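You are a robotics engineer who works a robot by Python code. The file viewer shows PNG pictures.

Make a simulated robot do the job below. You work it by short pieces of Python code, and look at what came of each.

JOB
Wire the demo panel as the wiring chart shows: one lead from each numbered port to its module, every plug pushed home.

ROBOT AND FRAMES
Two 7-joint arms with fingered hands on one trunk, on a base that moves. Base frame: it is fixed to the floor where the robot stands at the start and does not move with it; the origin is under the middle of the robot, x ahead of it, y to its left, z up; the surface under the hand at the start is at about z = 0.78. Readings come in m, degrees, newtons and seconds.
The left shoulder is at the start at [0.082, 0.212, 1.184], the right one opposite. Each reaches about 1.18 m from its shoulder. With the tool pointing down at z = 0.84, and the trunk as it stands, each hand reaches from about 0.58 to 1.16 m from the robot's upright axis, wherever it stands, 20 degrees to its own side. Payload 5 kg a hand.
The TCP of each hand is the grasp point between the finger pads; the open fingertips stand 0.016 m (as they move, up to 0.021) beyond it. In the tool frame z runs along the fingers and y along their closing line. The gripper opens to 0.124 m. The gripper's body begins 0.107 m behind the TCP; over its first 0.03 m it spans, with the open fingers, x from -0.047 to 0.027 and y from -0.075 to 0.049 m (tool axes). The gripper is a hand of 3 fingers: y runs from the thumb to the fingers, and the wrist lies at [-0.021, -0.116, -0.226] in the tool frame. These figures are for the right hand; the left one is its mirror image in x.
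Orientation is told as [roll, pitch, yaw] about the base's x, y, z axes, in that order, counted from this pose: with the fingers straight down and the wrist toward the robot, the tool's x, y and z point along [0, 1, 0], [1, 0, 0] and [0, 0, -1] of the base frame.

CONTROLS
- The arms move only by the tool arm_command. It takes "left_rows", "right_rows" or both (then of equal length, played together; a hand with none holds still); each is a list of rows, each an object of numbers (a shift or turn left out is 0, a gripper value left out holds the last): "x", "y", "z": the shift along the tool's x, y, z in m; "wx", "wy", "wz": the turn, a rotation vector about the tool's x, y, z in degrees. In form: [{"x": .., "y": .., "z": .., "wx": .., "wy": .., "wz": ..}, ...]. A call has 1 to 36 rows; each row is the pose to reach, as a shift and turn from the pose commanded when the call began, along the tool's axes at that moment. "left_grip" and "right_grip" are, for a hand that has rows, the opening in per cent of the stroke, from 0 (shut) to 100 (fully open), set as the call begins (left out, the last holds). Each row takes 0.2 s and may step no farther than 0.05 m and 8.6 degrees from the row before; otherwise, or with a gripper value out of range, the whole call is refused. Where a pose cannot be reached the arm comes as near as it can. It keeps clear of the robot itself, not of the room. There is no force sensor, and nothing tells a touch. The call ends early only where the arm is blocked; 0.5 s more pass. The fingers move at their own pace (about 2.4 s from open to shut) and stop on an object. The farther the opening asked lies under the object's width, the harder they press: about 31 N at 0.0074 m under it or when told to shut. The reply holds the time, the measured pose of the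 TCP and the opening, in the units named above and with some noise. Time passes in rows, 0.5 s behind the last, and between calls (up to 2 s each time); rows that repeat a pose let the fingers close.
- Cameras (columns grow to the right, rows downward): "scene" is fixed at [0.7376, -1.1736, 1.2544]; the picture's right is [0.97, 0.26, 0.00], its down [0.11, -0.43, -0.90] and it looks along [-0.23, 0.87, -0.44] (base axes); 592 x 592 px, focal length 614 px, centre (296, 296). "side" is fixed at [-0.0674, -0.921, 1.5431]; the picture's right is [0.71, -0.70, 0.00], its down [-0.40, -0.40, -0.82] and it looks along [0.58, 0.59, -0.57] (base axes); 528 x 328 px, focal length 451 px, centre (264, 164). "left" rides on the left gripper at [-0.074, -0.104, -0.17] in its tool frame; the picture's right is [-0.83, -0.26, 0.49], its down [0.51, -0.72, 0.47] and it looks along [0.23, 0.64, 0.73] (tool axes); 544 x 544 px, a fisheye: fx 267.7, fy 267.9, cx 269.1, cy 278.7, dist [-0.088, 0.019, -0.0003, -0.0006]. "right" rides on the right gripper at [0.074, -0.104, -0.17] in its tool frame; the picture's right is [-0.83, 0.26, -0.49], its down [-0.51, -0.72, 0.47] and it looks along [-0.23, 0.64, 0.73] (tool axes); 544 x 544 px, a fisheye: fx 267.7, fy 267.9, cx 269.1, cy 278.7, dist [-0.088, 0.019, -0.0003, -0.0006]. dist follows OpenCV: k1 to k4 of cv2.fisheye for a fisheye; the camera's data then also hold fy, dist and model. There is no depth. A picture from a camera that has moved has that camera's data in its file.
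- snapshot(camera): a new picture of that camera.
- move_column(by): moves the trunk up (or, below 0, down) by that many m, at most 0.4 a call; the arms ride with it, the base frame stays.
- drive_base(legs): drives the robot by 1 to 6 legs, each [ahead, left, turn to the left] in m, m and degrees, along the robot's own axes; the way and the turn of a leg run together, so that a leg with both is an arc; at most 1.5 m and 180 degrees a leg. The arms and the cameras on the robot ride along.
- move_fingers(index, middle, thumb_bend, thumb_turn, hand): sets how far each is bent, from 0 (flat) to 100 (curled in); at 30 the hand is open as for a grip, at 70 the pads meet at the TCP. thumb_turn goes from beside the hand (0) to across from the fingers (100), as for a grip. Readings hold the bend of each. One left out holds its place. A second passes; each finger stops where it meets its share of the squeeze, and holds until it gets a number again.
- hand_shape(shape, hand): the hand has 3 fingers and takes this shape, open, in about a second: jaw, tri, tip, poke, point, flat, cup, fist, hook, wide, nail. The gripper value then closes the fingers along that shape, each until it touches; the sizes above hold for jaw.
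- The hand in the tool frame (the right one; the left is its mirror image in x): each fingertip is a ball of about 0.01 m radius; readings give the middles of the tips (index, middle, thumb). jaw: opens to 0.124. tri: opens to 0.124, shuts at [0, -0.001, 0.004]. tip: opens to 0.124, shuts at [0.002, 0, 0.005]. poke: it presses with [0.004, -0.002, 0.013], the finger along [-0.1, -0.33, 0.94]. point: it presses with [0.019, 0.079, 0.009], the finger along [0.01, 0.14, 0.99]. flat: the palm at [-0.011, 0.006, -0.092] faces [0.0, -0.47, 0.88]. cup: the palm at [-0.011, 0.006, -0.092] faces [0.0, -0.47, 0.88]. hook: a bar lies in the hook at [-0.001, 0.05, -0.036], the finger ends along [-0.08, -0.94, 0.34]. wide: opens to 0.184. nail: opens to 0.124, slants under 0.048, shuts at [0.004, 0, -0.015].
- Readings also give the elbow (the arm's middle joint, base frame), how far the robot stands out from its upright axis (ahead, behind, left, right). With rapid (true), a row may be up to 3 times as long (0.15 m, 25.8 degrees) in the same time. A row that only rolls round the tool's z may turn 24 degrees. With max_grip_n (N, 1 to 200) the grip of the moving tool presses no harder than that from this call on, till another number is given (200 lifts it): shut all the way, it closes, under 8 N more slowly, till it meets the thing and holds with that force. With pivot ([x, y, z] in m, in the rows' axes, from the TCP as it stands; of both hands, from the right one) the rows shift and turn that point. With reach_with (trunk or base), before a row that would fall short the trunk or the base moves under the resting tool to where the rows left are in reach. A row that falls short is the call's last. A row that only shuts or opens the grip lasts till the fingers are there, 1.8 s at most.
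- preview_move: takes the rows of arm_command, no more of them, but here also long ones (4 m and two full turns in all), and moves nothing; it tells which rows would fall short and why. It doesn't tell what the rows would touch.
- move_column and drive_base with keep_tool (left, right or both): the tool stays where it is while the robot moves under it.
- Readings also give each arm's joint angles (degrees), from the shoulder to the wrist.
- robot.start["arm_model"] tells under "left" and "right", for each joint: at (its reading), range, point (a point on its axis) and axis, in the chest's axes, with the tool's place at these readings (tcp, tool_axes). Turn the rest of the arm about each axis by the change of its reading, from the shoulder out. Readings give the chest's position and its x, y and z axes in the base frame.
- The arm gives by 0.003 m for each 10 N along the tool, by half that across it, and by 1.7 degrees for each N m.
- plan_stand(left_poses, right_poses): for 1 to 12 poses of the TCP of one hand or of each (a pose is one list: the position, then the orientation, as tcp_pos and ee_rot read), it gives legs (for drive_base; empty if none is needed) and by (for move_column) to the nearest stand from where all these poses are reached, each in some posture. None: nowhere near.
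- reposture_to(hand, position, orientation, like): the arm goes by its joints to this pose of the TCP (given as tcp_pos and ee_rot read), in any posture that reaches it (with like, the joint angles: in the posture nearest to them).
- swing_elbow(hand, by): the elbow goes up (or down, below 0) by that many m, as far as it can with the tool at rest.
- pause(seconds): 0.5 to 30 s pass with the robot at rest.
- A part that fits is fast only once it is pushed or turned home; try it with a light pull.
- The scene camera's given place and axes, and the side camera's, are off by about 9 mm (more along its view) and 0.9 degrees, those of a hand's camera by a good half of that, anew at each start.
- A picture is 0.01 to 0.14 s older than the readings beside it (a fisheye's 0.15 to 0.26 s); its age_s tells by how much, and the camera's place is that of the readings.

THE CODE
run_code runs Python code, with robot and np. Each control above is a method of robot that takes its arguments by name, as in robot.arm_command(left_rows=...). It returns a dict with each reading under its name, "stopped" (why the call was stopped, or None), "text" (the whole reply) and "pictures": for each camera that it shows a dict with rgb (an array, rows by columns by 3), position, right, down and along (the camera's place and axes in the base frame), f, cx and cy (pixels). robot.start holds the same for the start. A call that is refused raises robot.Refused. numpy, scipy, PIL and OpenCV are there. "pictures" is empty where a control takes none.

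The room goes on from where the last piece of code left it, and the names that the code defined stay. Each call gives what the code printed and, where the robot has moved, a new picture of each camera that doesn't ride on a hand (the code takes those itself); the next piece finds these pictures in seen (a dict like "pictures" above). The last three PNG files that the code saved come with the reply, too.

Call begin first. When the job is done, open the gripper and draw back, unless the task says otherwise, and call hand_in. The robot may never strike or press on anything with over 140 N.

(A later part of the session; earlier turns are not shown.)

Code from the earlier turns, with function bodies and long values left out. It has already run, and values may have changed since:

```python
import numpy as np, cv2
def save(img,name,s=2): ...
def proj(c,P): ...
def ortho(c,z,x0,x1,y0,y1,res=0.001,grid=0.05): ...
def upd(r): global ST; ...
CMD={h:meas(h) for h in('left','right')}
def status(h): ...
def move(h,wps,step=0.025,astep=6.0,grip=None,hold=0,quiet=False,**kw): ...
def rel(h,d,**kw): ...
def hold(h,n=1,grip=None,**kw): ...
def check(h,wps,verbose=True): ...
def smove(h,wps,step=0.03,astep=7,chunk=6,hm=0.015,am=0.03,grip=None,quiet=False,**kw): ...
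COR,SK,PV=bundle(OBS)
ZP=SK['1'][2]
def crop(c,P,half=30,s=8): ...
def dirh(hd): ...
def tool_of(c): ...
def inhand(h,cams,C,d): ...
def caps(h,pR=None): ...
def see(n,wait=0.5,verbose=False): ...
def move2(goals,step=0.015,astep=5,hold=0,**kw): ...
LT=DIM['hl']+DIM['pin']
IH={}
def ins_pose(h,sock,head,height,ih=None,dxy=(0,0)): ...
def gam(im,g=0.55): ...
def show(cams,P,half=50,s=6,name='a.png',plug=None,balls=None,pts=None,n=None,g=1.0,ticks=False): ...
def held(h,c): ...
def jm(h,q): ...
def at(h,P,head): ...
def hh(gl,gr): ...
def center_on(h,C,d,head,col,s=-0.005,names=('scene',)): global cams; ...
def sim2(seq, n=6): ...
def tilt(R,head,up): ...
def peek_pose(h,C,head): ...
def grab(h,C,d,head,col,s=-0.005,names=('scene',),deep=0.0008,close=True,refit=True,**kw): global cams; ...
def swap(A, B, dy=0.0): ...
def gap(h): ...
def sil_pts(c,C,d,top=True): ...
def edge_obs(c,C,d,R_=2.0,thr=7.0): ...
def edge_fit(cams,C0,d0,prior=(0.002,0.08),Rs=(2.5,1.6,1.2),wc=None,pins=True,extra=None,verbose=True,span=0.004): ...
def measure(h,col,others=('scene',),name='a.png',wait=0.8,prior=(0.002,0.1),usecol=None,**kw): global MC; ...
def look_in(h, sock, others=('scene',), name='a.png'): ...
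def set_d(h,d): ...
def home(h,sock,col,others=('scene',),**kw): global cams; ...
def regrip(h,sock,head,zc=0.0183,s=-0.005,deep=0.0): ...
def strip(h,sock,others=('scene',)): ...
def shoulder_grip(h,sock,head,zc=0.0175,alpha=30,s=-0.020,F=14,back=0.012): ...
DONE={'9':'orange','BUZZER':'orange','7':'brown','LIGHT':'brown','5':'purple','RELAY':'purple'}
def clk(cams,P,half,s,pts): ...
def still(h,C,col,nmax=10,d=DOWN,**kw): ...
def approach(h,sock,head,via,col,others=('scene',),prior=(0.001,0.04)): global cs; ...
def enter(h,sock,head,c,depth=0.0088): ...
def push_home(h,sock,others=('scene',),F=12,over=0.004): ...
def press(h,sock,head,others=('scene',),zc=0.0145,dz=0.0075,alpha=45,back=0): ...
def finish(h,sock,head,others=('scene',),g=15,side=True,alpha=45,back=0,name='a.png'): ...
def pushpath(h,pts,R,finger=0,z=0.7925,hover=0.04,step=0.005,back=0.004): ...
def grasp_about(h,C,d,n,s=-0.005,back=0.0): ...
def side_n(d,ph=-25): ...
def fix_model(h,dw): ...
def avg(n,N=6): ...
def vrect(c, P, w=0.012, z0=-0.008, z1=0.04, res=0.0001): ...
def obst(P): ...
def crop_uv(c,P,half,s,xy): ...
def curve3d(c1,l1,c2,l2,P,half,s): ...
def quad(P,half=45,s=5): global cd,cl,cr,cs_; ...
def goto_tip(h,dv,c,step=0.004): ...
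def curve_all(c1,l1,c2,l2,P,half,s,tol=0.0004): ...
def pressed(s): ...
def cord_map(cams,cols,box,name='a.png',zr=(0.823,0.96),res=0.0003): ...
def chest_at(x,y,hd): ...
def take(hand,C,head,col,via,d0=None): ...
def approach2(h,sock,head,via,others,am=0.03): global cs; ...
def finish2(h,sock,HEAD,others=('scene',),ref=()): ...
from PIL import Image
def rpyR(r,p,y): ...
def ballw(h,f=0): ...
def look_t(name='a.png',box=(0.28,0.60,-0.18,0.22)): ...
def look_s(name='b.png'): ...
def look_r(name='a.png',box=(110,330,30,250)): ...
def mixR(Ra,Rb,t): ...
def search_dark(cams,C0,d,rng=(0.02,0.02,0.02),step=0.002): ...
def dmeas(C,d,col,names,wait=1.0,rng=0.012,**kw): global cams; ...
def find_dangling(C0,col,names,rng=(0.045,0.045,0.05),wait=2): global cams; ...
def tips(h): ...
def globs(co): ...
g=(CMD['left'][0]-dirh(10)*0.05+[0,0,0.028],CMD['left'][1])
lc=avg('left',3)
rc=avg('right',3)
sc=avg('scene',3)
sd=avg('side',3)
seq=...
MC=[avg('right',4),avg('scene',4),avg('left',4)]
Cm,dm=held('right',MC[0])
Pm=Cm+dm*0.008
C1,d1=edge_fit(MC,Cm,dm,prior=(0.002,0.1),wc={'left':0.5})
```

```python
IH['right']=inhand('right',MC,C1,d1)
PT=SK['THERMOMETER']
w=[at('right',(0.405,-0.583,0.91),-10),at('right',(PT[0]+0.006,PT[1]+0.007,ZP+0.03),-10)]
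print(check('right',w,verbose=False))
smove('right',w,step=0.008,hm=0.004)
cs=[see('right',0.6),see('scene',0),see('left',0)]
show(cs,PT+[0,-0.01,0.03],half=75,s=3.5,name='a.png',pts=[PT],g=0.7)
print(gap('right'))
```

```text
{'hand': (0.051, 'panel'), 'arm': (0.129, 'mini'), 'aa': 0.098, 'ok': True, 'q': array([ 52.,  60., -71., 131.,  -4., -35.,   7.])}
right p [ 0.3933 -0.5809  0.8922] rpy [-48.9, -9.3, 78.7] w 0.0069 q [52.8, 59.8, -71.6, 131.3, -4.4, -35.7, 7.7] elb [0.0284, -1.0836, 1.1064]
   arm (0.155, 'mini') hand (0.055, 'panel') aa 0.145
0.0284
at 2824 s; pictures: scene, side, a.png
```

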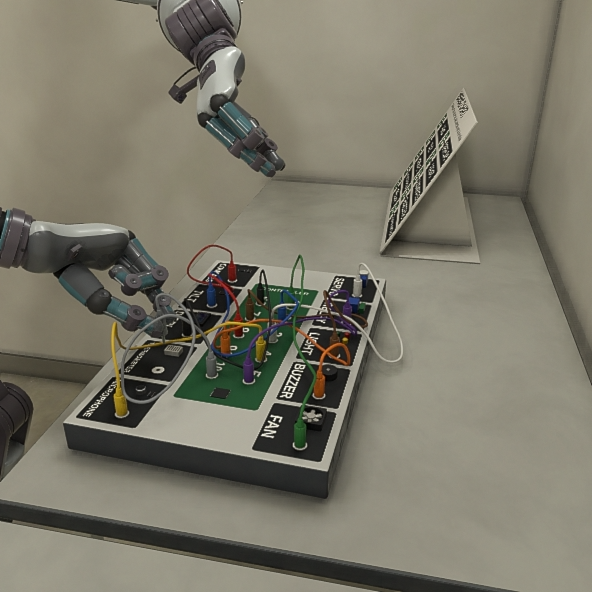

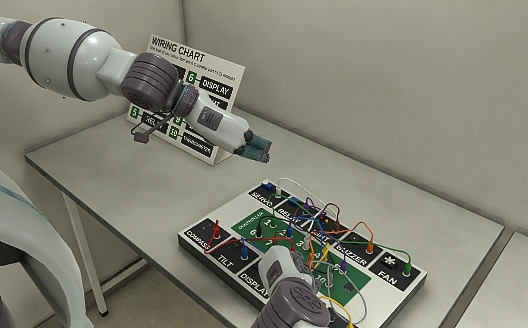

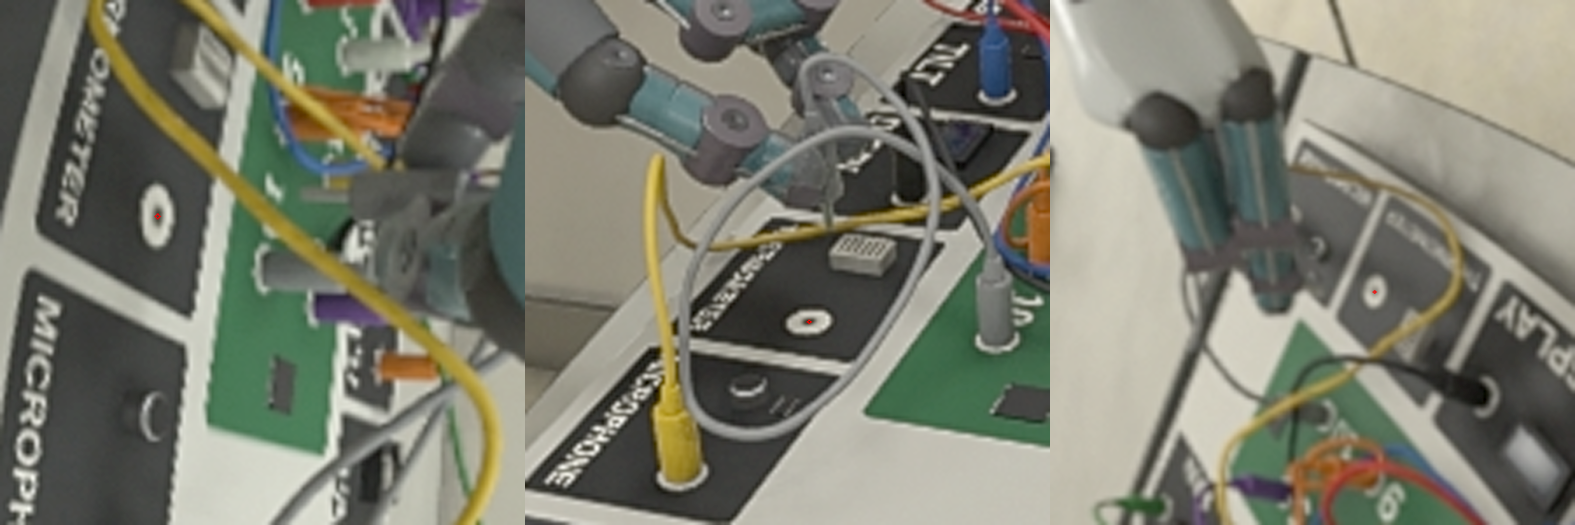

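```python
ok=approach2('right','THERMOMETER',-10,[],('scene','left'))
print(ok)
```

```text
tip-sock [0.4 0.4 6.1] d [-0.002  0.004 -1.   ] w 0.0069 nr None
tip-sock [ 0.  -2.   3.2] d [ 0.001 -0.006 -1.   ] w 0.0069 nr None
model tip-sock [ 0.  -2.   3.2] nr None gap 0.0284
True
at 2830 s; pictures: scene, side, a.png
```

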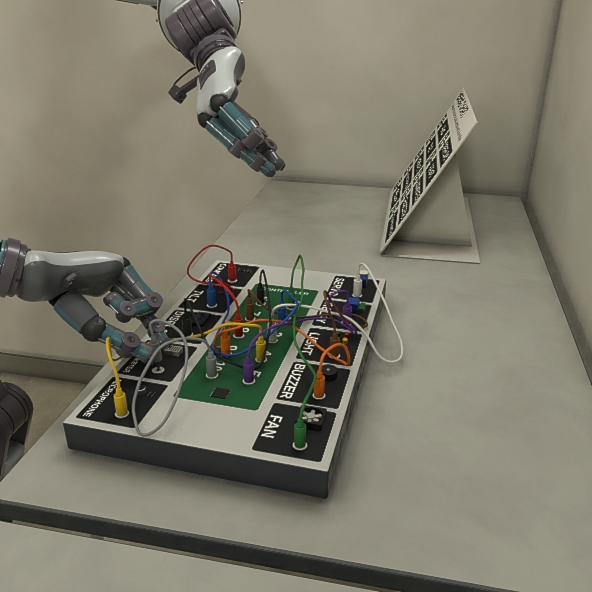

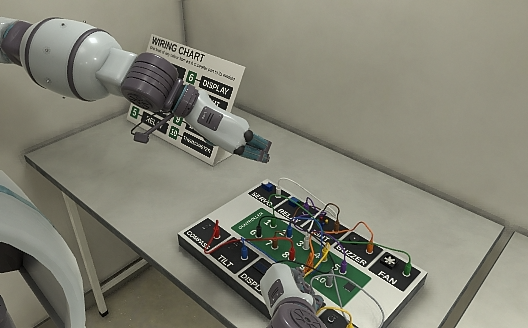

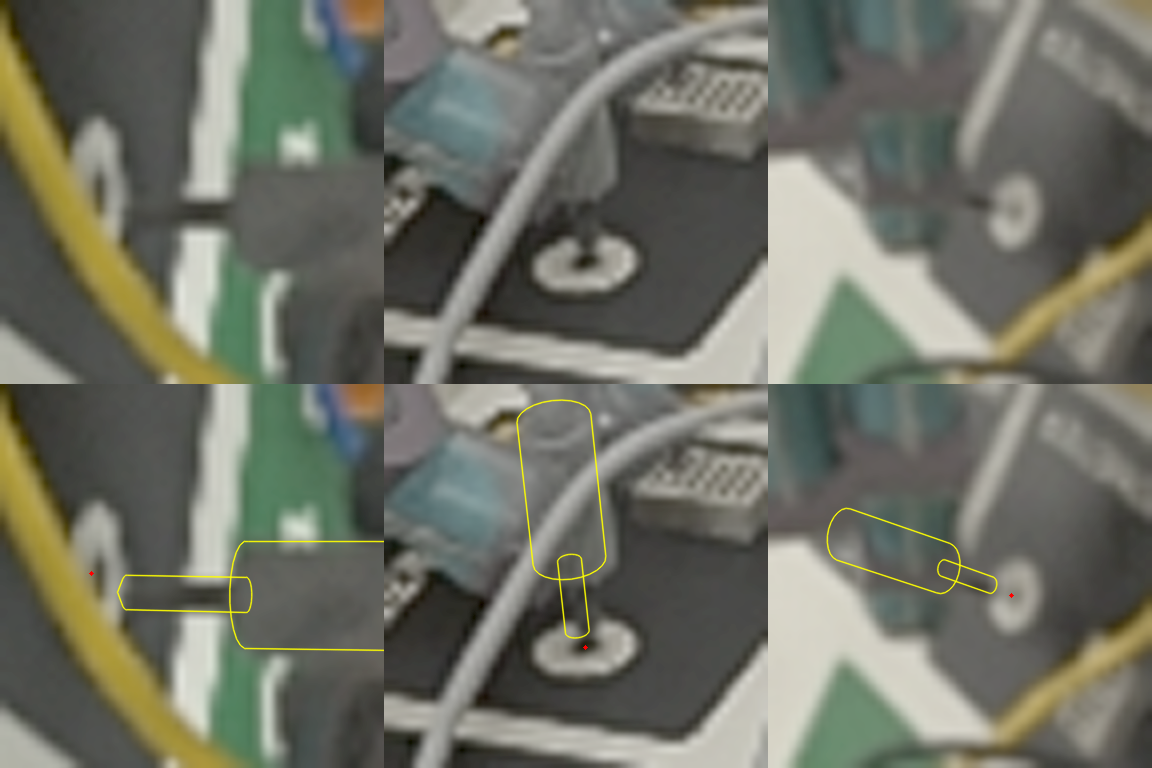

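```python
rel('right',[-0.0018,0.0018,0.0003],step=0.001,hold=2,quiet=True)
cs=[avg('right',4),avg('scene',4),avg('left',4)]
ims=[]
for k in cs:
    im,ff,_=crop(k,PT+[0,0,0.010],20,13); im=np.ascontiguousarray(gam(im,0.6))
    for zz in (0,0.0135,0.04):
        cv2.circle(im,tuple(np.round(ff(proj(k,PT+[0,0,zz]))[0]).astype(int)),2,(255,0,0),-1)
    ims.append(im)
save(np.hstack(ims),'a.png',1)
C_,d_=held('right',cs[0]); print(((C_+d_*LT-PT)*1000).round(1),cs[0].get('nr'))
```

```text
[-0.7  1.6  1.1] None
at 2831 s; pictures: scene, side, a.png
```

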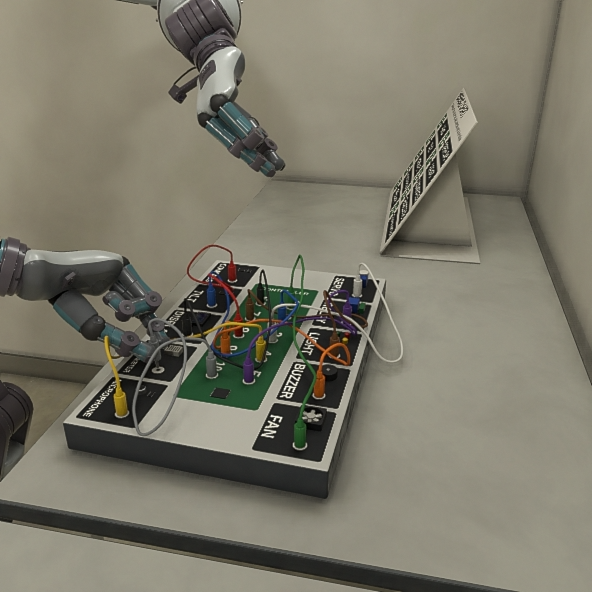

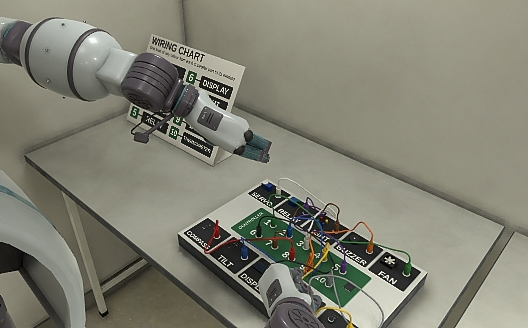

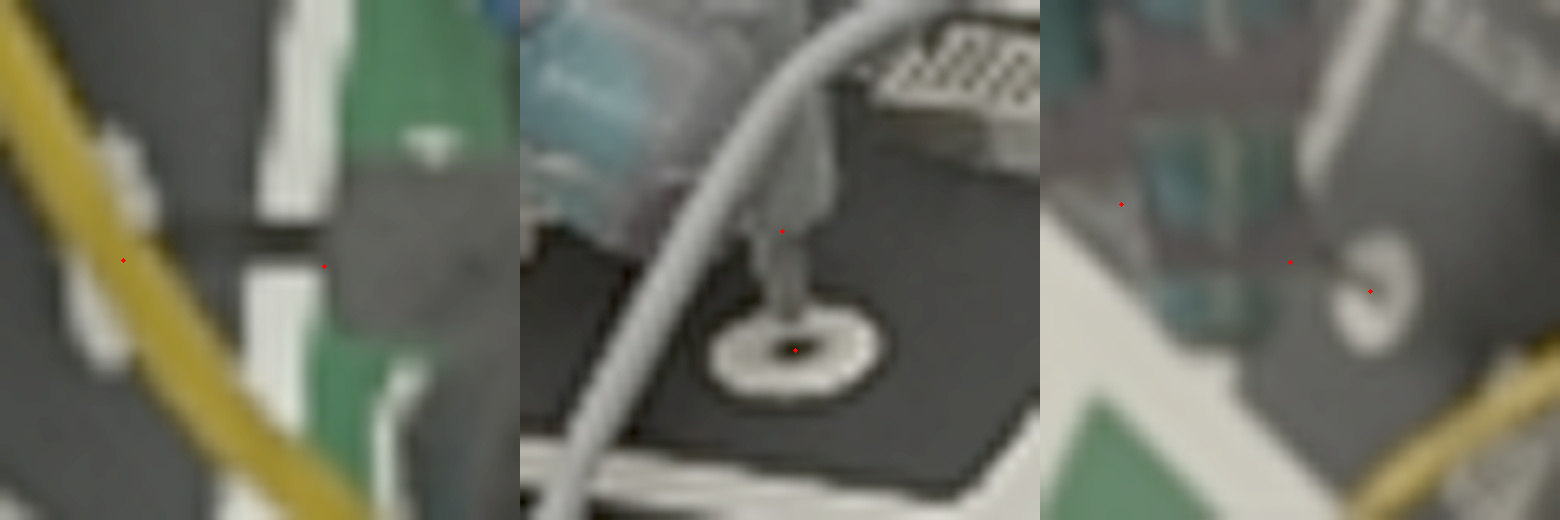

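```python
rel('right',[0,-0.0003,-0.0108],step=0.0015,hold=1,quiet=True)
cs=look_in('right','THERMOMETER',('scene','left'))
```

```text
model tip-sock [-2.7  1.1 -8.2] nr None gap 0.027
at 2833 s; pictures: scene, side, a.png
```

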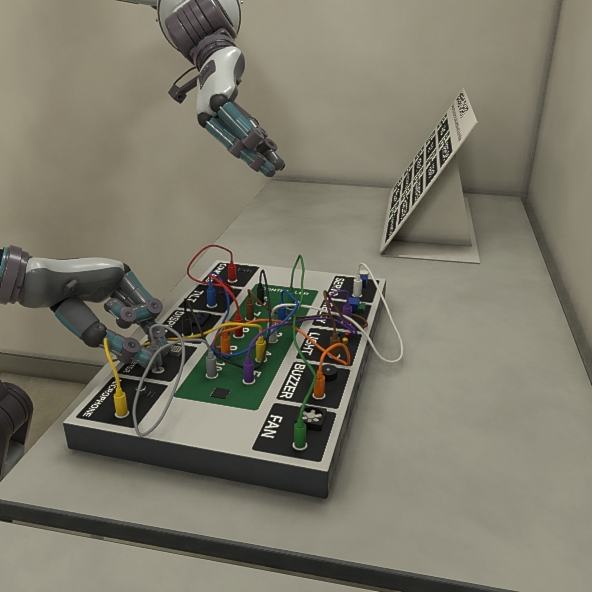

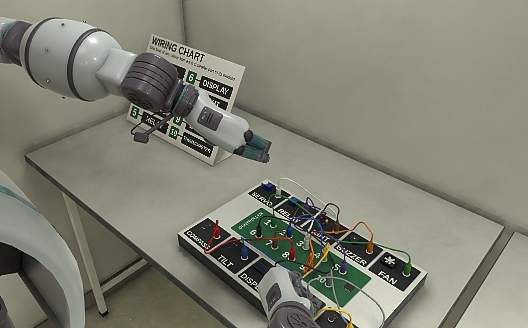

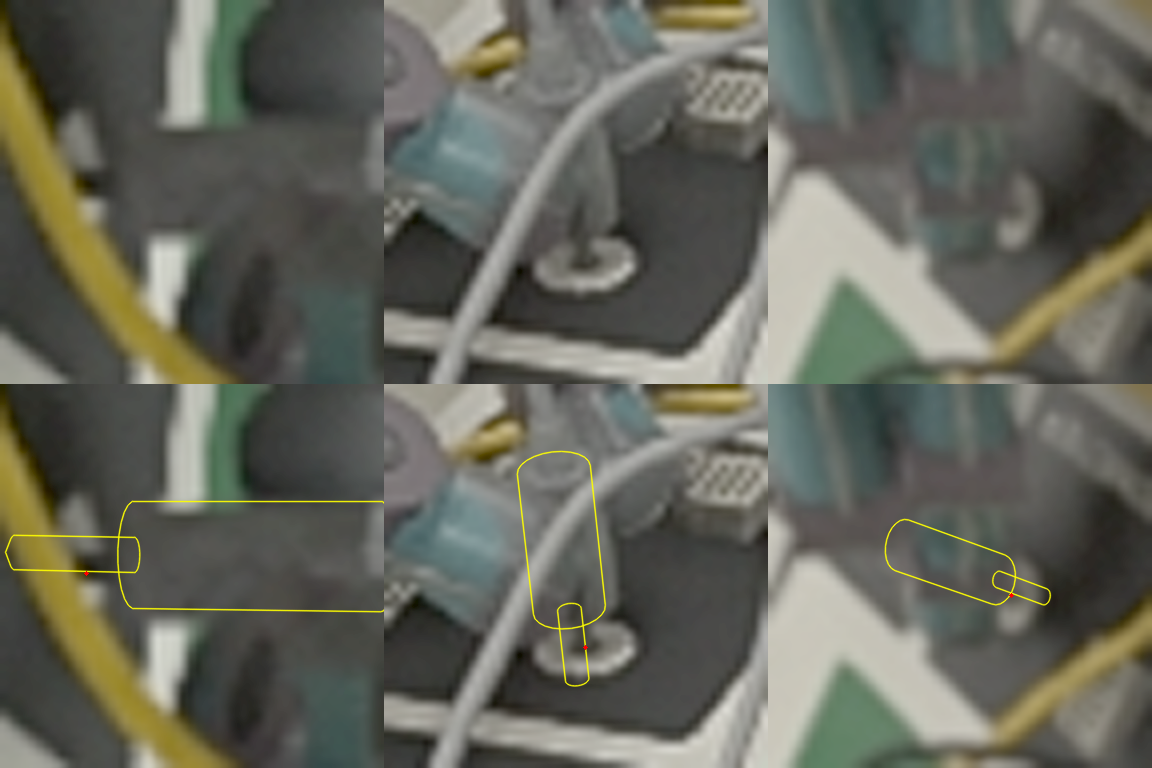

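```python
finish('right','THERMOMETER',-10,others=('scene',),name='b.png')
r1_=avg('right',4); k1=avg('scene',4)
save(np.hstack([vrect(r1_,SK[s]) for s in ('THERMOMETER','DISPLAY','10')]+[vrect(k1,SK[s]) for s in ('THERMOMETER','MICROPHONE','10')]),'a.png',1)
```

```text
model tip [ -0.7  -0.9 -15.3] cmd-meas z -1.7 [ 0.0021  0.0186  0.0049  0.0009 -0.0198  0.0033]
shoulder err [ 1.4 -0.4 -0.1] None
gap 0.0212
model tip [  1.4  -0.2 -10.8] cmd-meas z -3.4 [ 0.003   0.0106  0.0052 -0.0002 -0.0106  0.0032]
  pushed 6.0 lag 3.4
  pushed 8.5 lag 4.4
model tip [  2.    0.7 -15.1] cmd-meas z -7.6 [ 0.003   0.0106  0.0052 -0.0011 -0.0109  0.0034]
model tip [  2.7   0.5 -13.8] cmd-meas z -3.6 [ 0.0013  0.0186  0.0053  0.0007 -0.0199  0.0027]
at 2851 s; pictures: scene, side, b.png, a.png
```

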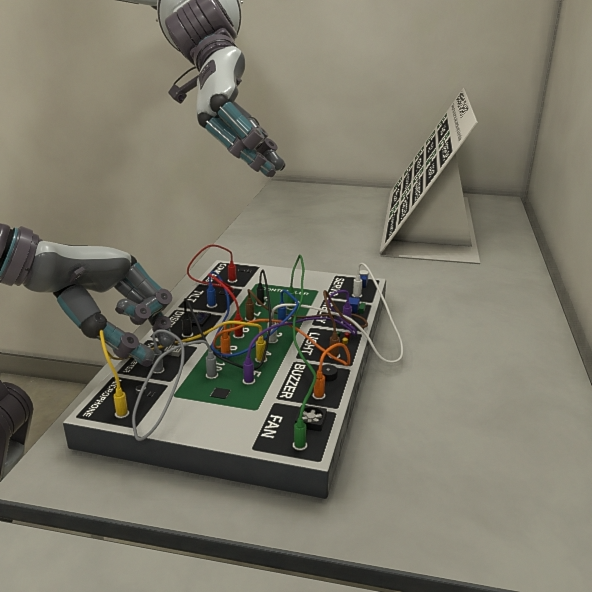

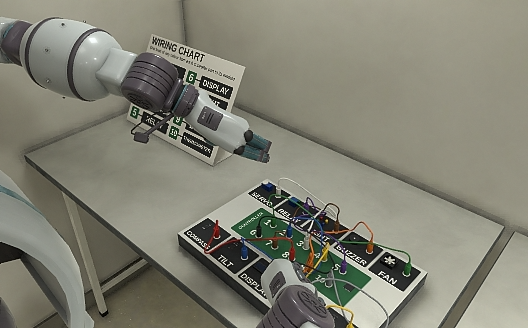

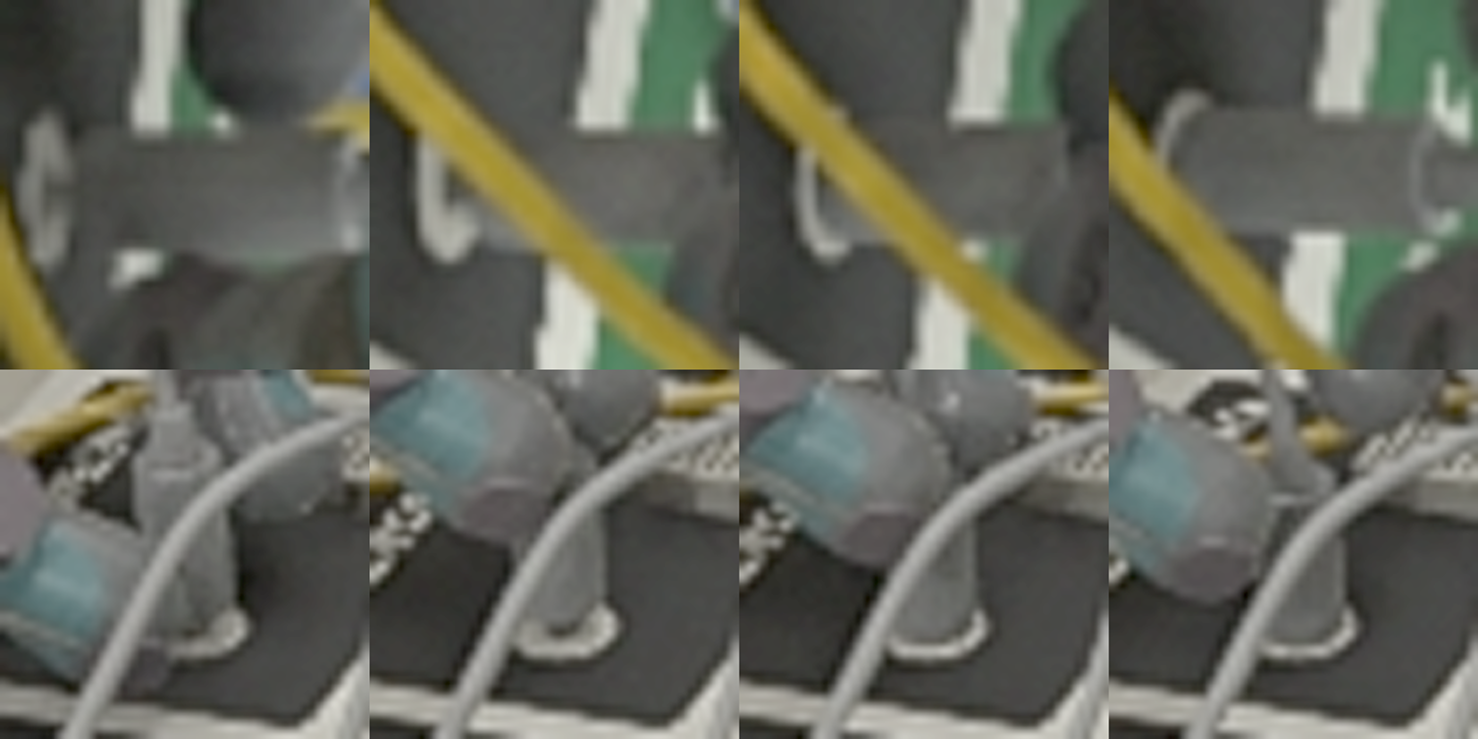

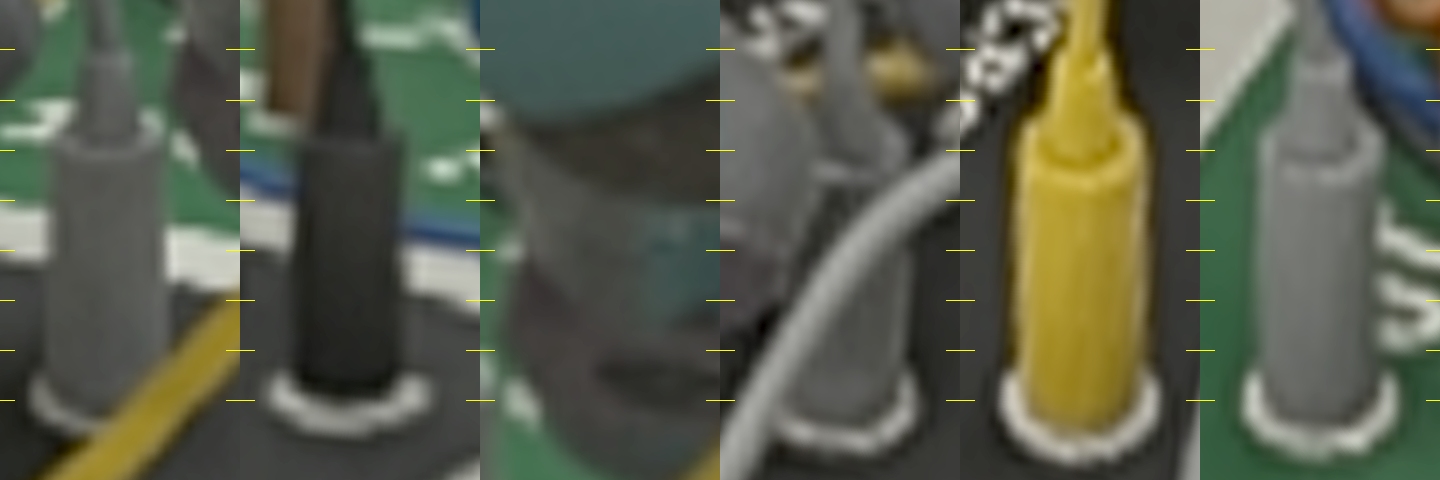

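```python
finish('right','THERMOMETER',-10,others=('scene',),side=False,name='b.png')
r2_=avg('right',4); k2=avg('scene',4)
save(np.hstack([vrect(r1_,PT),vrect(r2_,PT),vrect(k1,PT),vrect(k2,PT),vrect(k2,SK['MICROPHONE']),vrect(k2,SK['10'])]),'a.png',1)
```

```text
model tip [  2.7   0.5 -13.8] cmd-meas z -3.5 [ 0.0013  0.0186  0.0053  0.0007 -0.0199  0.0027]
shoulder err [-0.7  0.  -0.7] None
gap 0.0185
model tip [ -0.3   0.1 -11.3] cmd-meas z -3.3 [ 0.0045  0.0086  0.0061  0.0004 -0.0099  0.0045]
  pushed 6.0 lag 3.7
model tip [ -1.    1.6 -14.4] cmd-meas z -6.2 [ 0.0045  0.0086  0.0061 -0.0019 -0.0103  0.0038]
model tip [ -0.3  -0.2 -12.5] cmd-meas z -3.3 [ 0.0023  0.0188  0.0053 -0.0003 -0.0202  0.0029]
at 2863 s; pictures: scene, side, b.png, a.png
```

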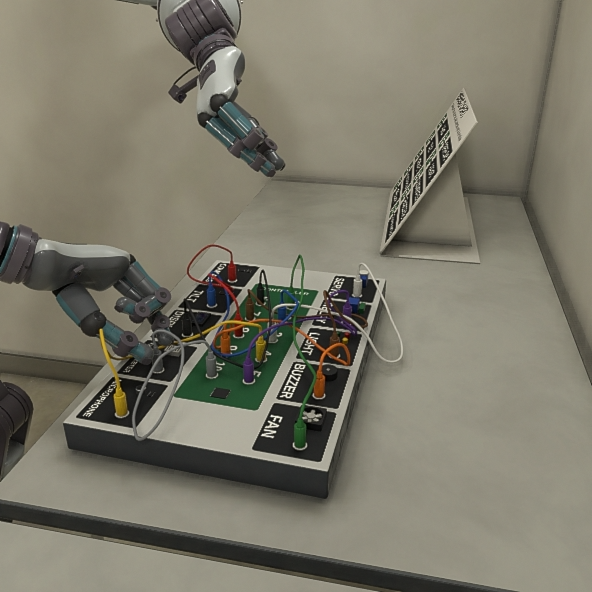

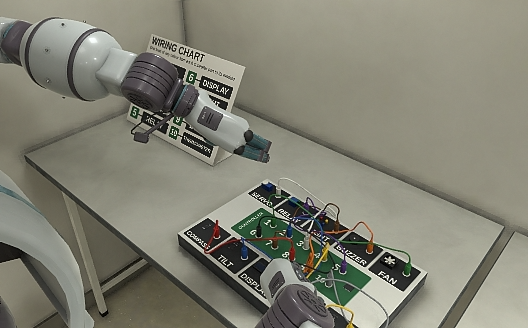

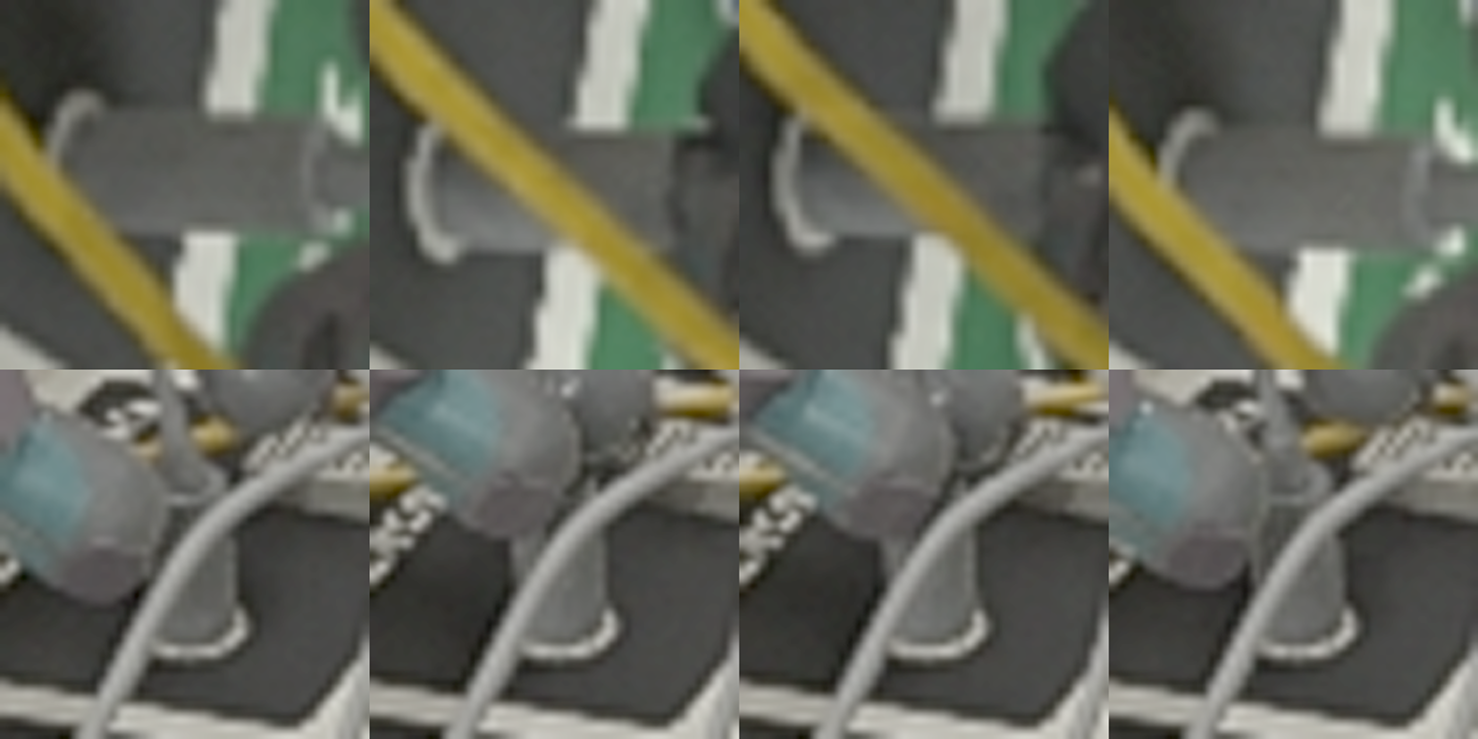

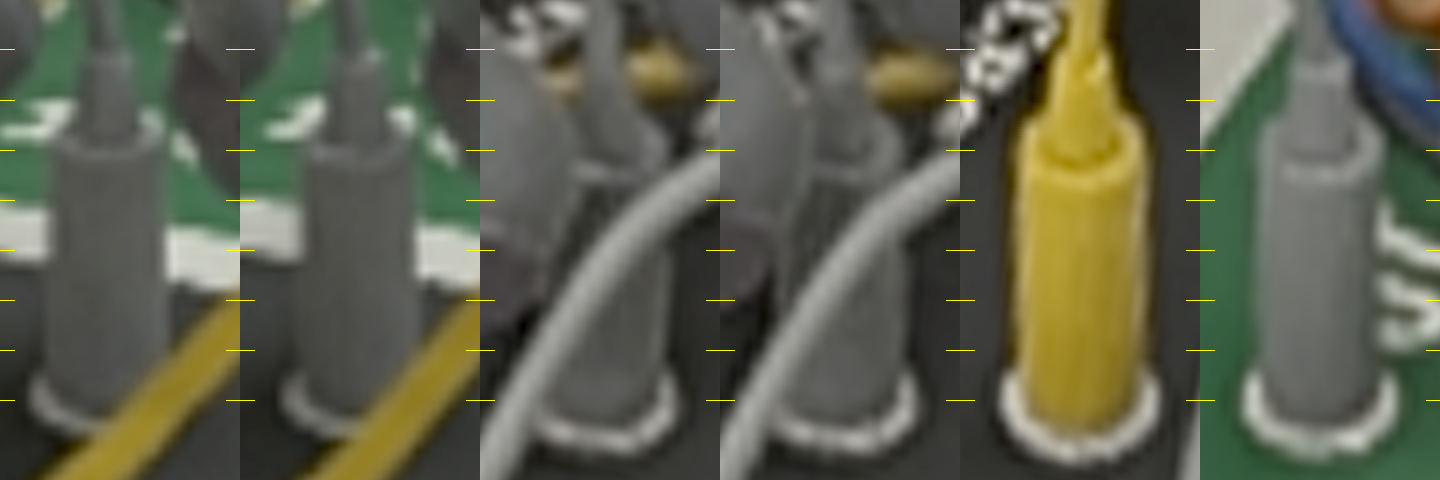

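```python
DONE['THERMOMETER']='grey'
g=(CMD['right'][0]-dirh(-10)*0.025+[0,0.003,0.035],CMD['right'][1])
r=check('right',[g],verbose=False); print(r,jm('right',r['q']))
move('right',[g],step=0.004,quiet=True)
lc=avg('left',3); rc=avg('right',3); sc=avg('scene',3)
show([rc,sc,lc],PT+[-0.02,-0.02,0.05],half=80,s=3.3,name='a.png',g=0.7)
```

```text
{'hand': (0.044, 'panel'), 'arm': (0.151, 'mini'), 'aa': 0.156, 'ok': True, 'q': array([ 55.,  61., -74., 135.,   3., -42.,   3.])} 9.0
at 2865 s; pictures: scene, side, a.png
```

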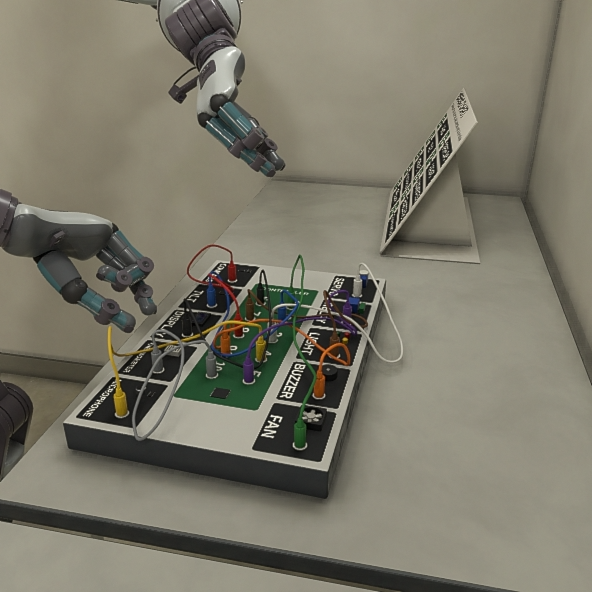

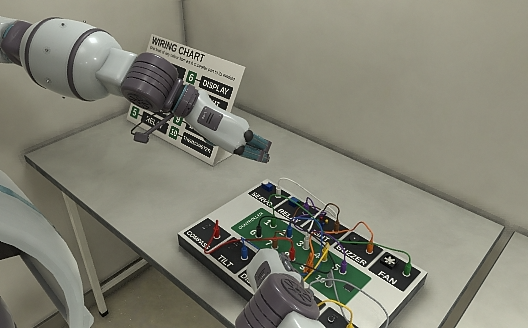

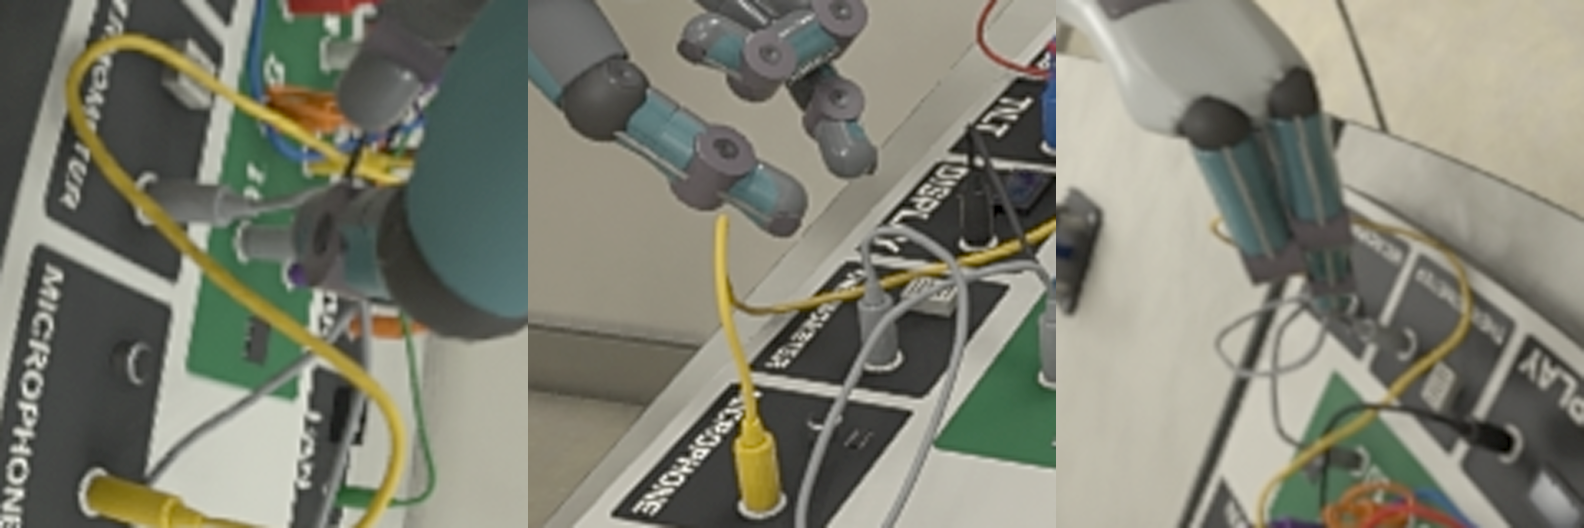

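```python
w=[(CMD['right'][0]+[0.03,0,0.06],CMD['right'][1]),at('right',(0.47,-0.66,1.0),-10),at('right',(0.50,-0.72,1.0),-10)]
r=check('right',w,verbose=False); print(r)
smove('right',w,step=0.015)
hold('right',2)
VS=[avg('scene',10),avg('side',10),avg('right',6),avg('left',6)]
ports=[str(i) for i in range(1,11)]
mods=['FAN','TILT','SERVO','MICROPHONE','RELAY','DISPLAY','LIGHT','COMPASS','BUZZER','THERMOMETER']
def sheet(c,name,k=0.72):
    rows=[]
    for L in (ports,mods):
        t=[]
        for s_ in L:
            v=np.ascontiguousarray(vrect(c,SK[s_])).astype(np.uint8); cv2.putText(v,s_[:7],(30,30),cv2.FONT_HERSHEY_SIMPLEX,0.9,(255,60,60),2); t.append(v)
        rows.append(np.hstack(t))
    im=np.vstack(rows); Image.fromarray(im).resize((int(im.shape[1]*k),int(im.shape[0]*k)),Image.LANCZOS).save(name)
sheet(VS[0],'a.png'); sheet(VS[2],'b.png'); sheet(VS[3],'c.png')
```

```text
{'hand': (0.082, 'panel'), 'arm': (0.126, 'mini'), 'aa': 0.108, 'ok': True, 'q': array([ 83.,  73., -76., 125.,  54., -29., -27.])}
right p [ 0.499  -0.7201  1.052 ] rpy [-45.1, -5.1, 78.2] w 0.0194 q [83.5, 73.1, -76.1, 124.7, 54.2, -29.4, -26.6] elb [0.026, -1.1343, 1.255]
   arm (0.126, 'mini') hand (0.22, 'panel') aa 0.211
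at 2871 s; pictures: scene, side, a.png, b.png, c.png
```

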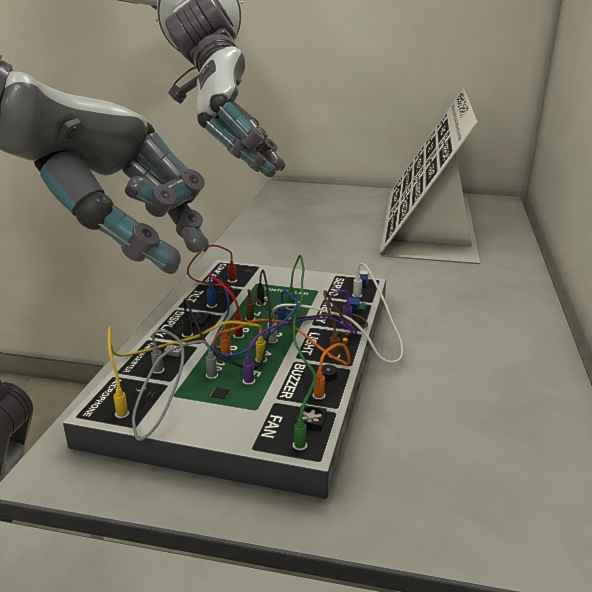

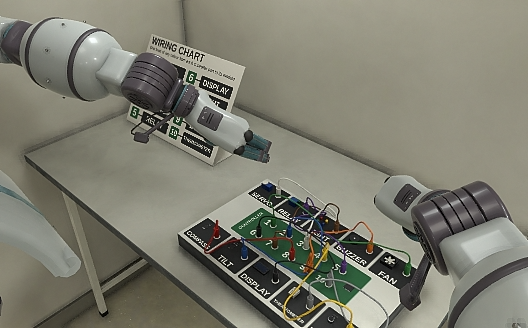

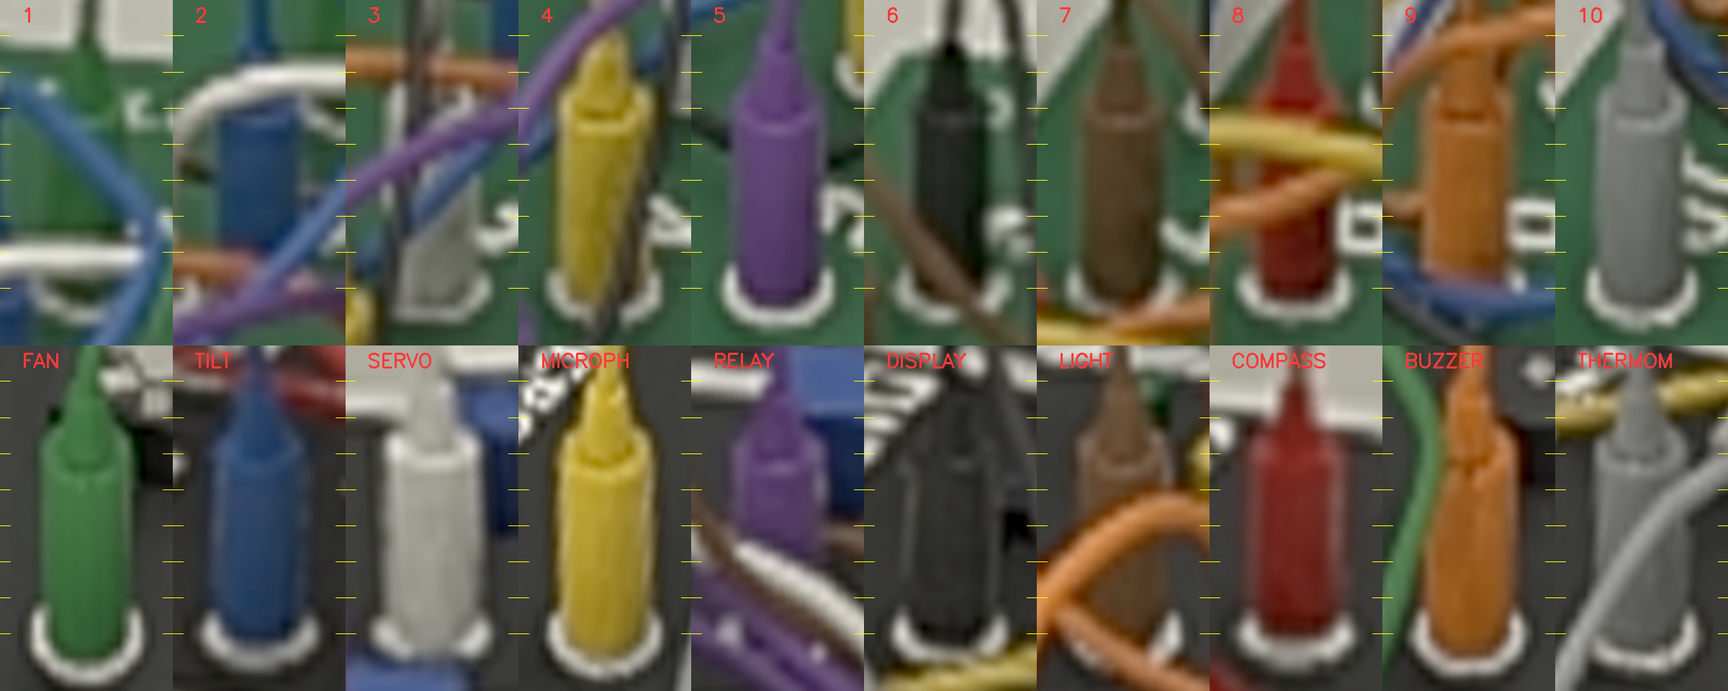

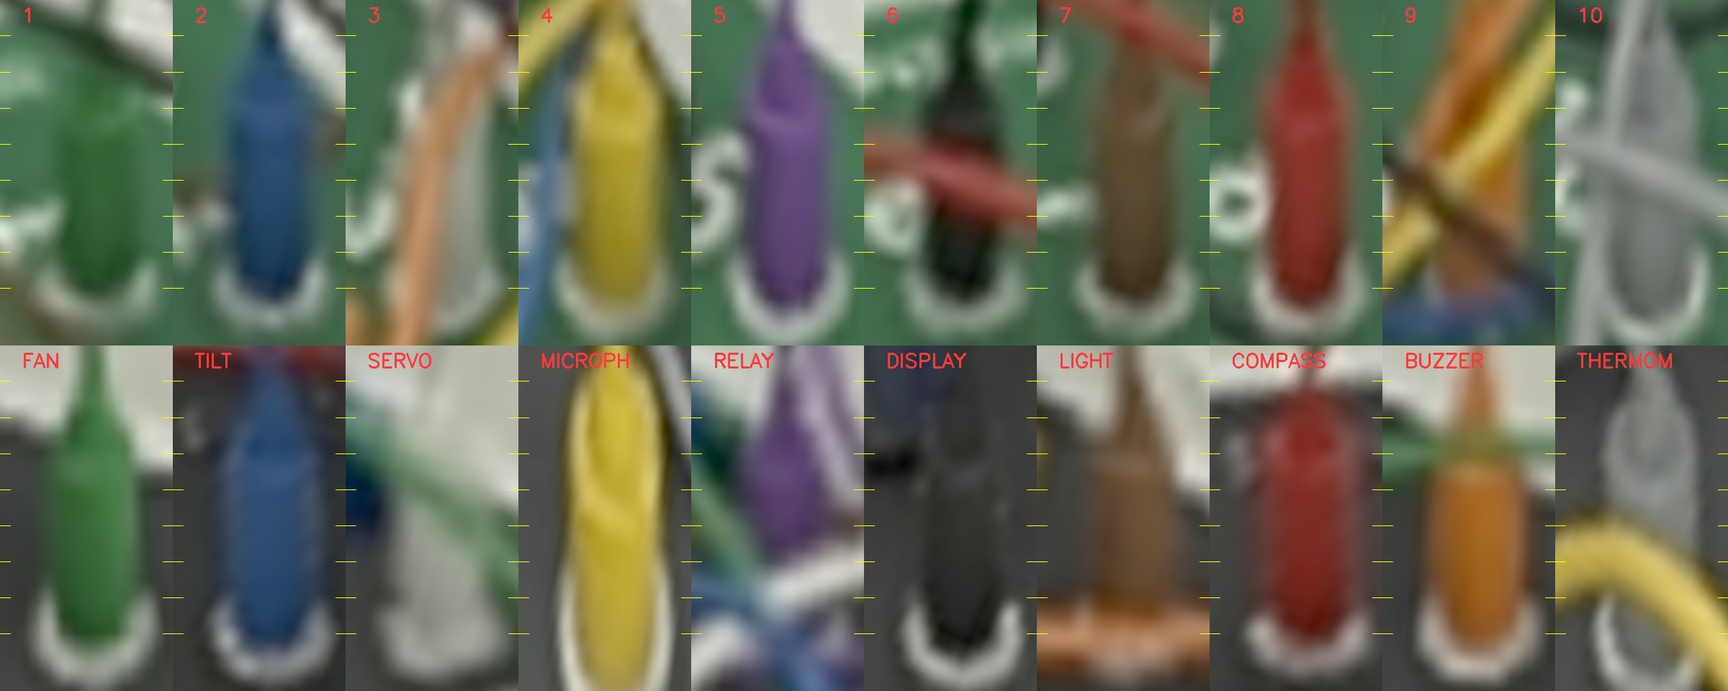

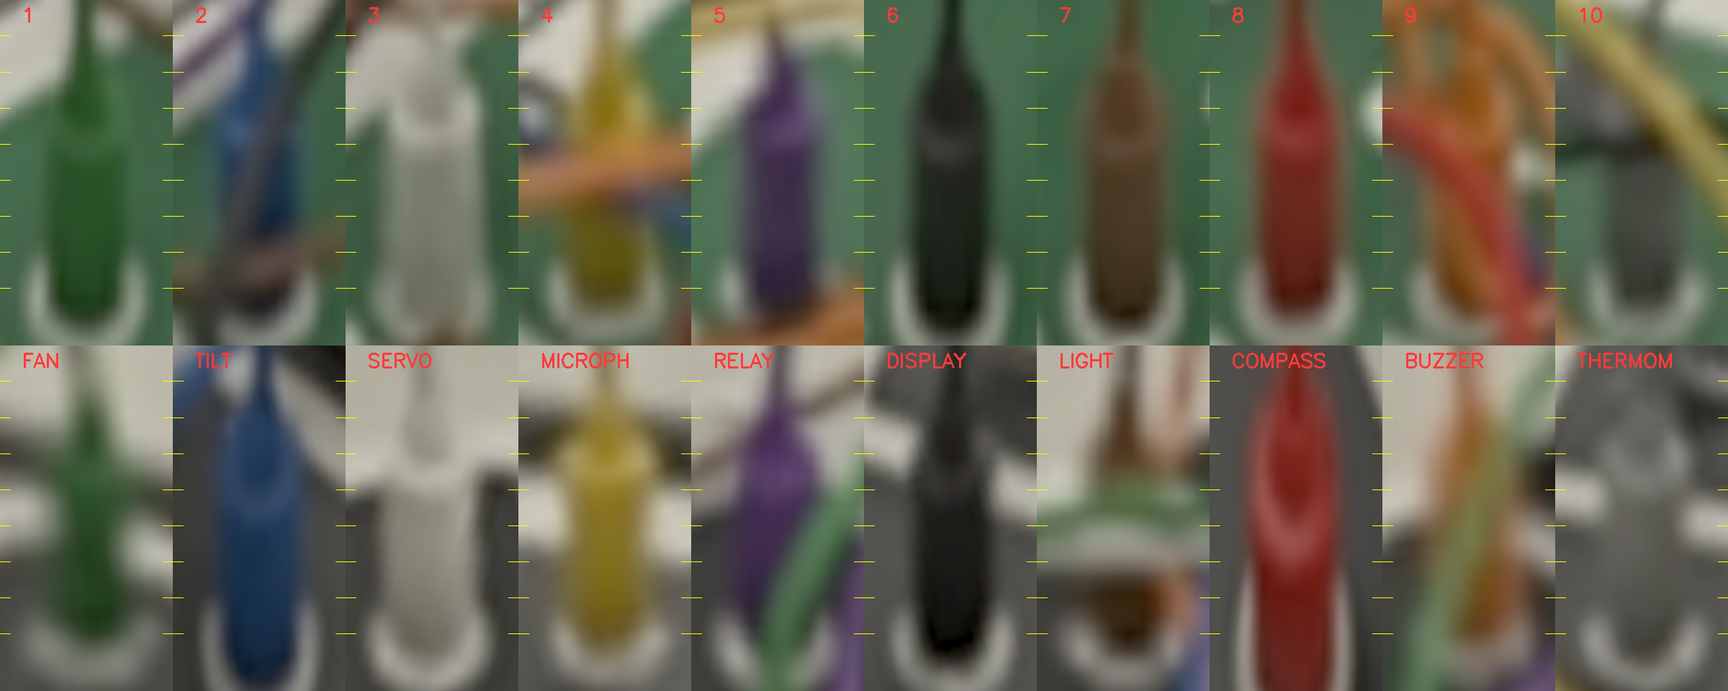

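```python
seq=[{'left':at('left',(0.50,-0.28,1.12),0),'right':at('right',(0.50,-0.72,1.12),-10)},
     {'left':at('left',(0.50,-0.22,1.24),0),'right':at('right',(0.50,-0.73,1.24),-10)}]
r=sim2(seq)
assert all(x['ok'] and x['aa']>0.08 and x['env'][0]>0.06 for x in r)
move2(seq[0],step=0.015)
hold('left',2); lc=avg('left',6); rc=avg('right',6)
o1=ortho(lc,ZP,0.30,0.68,-0.74,-0.22,res=0.0005); o2=ortho(rc,ZP,0.30,0.68,-0.74,-0.22,res=0.0005)
save(np.vstack([gam(o1,0.7),gam(o2,0.7)]),'a.png',1)
move2(seq[1],step=0.015)
for h_ in ('left','right'):
    upd(robot.hand_shape(shape='jaw',hand=h_)); hold(h_,3,100)
upd(robot.pause(seconds=5))
status('left'); status('right')
kf=avg('scene',10); sheet(kf,'b.png')
sd=avg('side',6); save(gam(sd['rgb'],0.75),'c.png',3)
```

```text
{'aa': 0.226, 'env': (0.135, 'mini'), 'ok': True, 'jm': 15, 'dmax': 0.439, 'qL': array([111.,  72., -91., 125.,  81., -32., -43.]), 'qR': array([ 94.,  74., -72., 126.,  70., -39., -32.])}
{'aa': 0.301, 'env': (0.166, 'lwall'), 'ok': True, 'jm': 18, 'dmax': 0.509, 'qL': array([119.,  76., -84., 120., 102., -43., -57.]), 'qR': array([104.,  72., -66., 123.,  84., -50., -37.])}
left p [ 0.4961 -0.2222  1.2924] rpy [45.2, -5.6, -88.3] w 0.1177 q [117.2, 75.7, -82.3, 120.2, 101.7, -43.2, -56.3] elb [0.0235, 0.1891, 1.3513]
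right p [ 0.4982 -0.7289  1.2931] rpy [-45.1, -5.0, 78.2] w 0.1176 q [102.4, 72.2, -64.6, 123.2, 83.3, -50.2, -36.9] elb [0.043, -1.1348, 1.3191]
at 2888 s; pictures: scene, side, a.png, b.png, c.png
```

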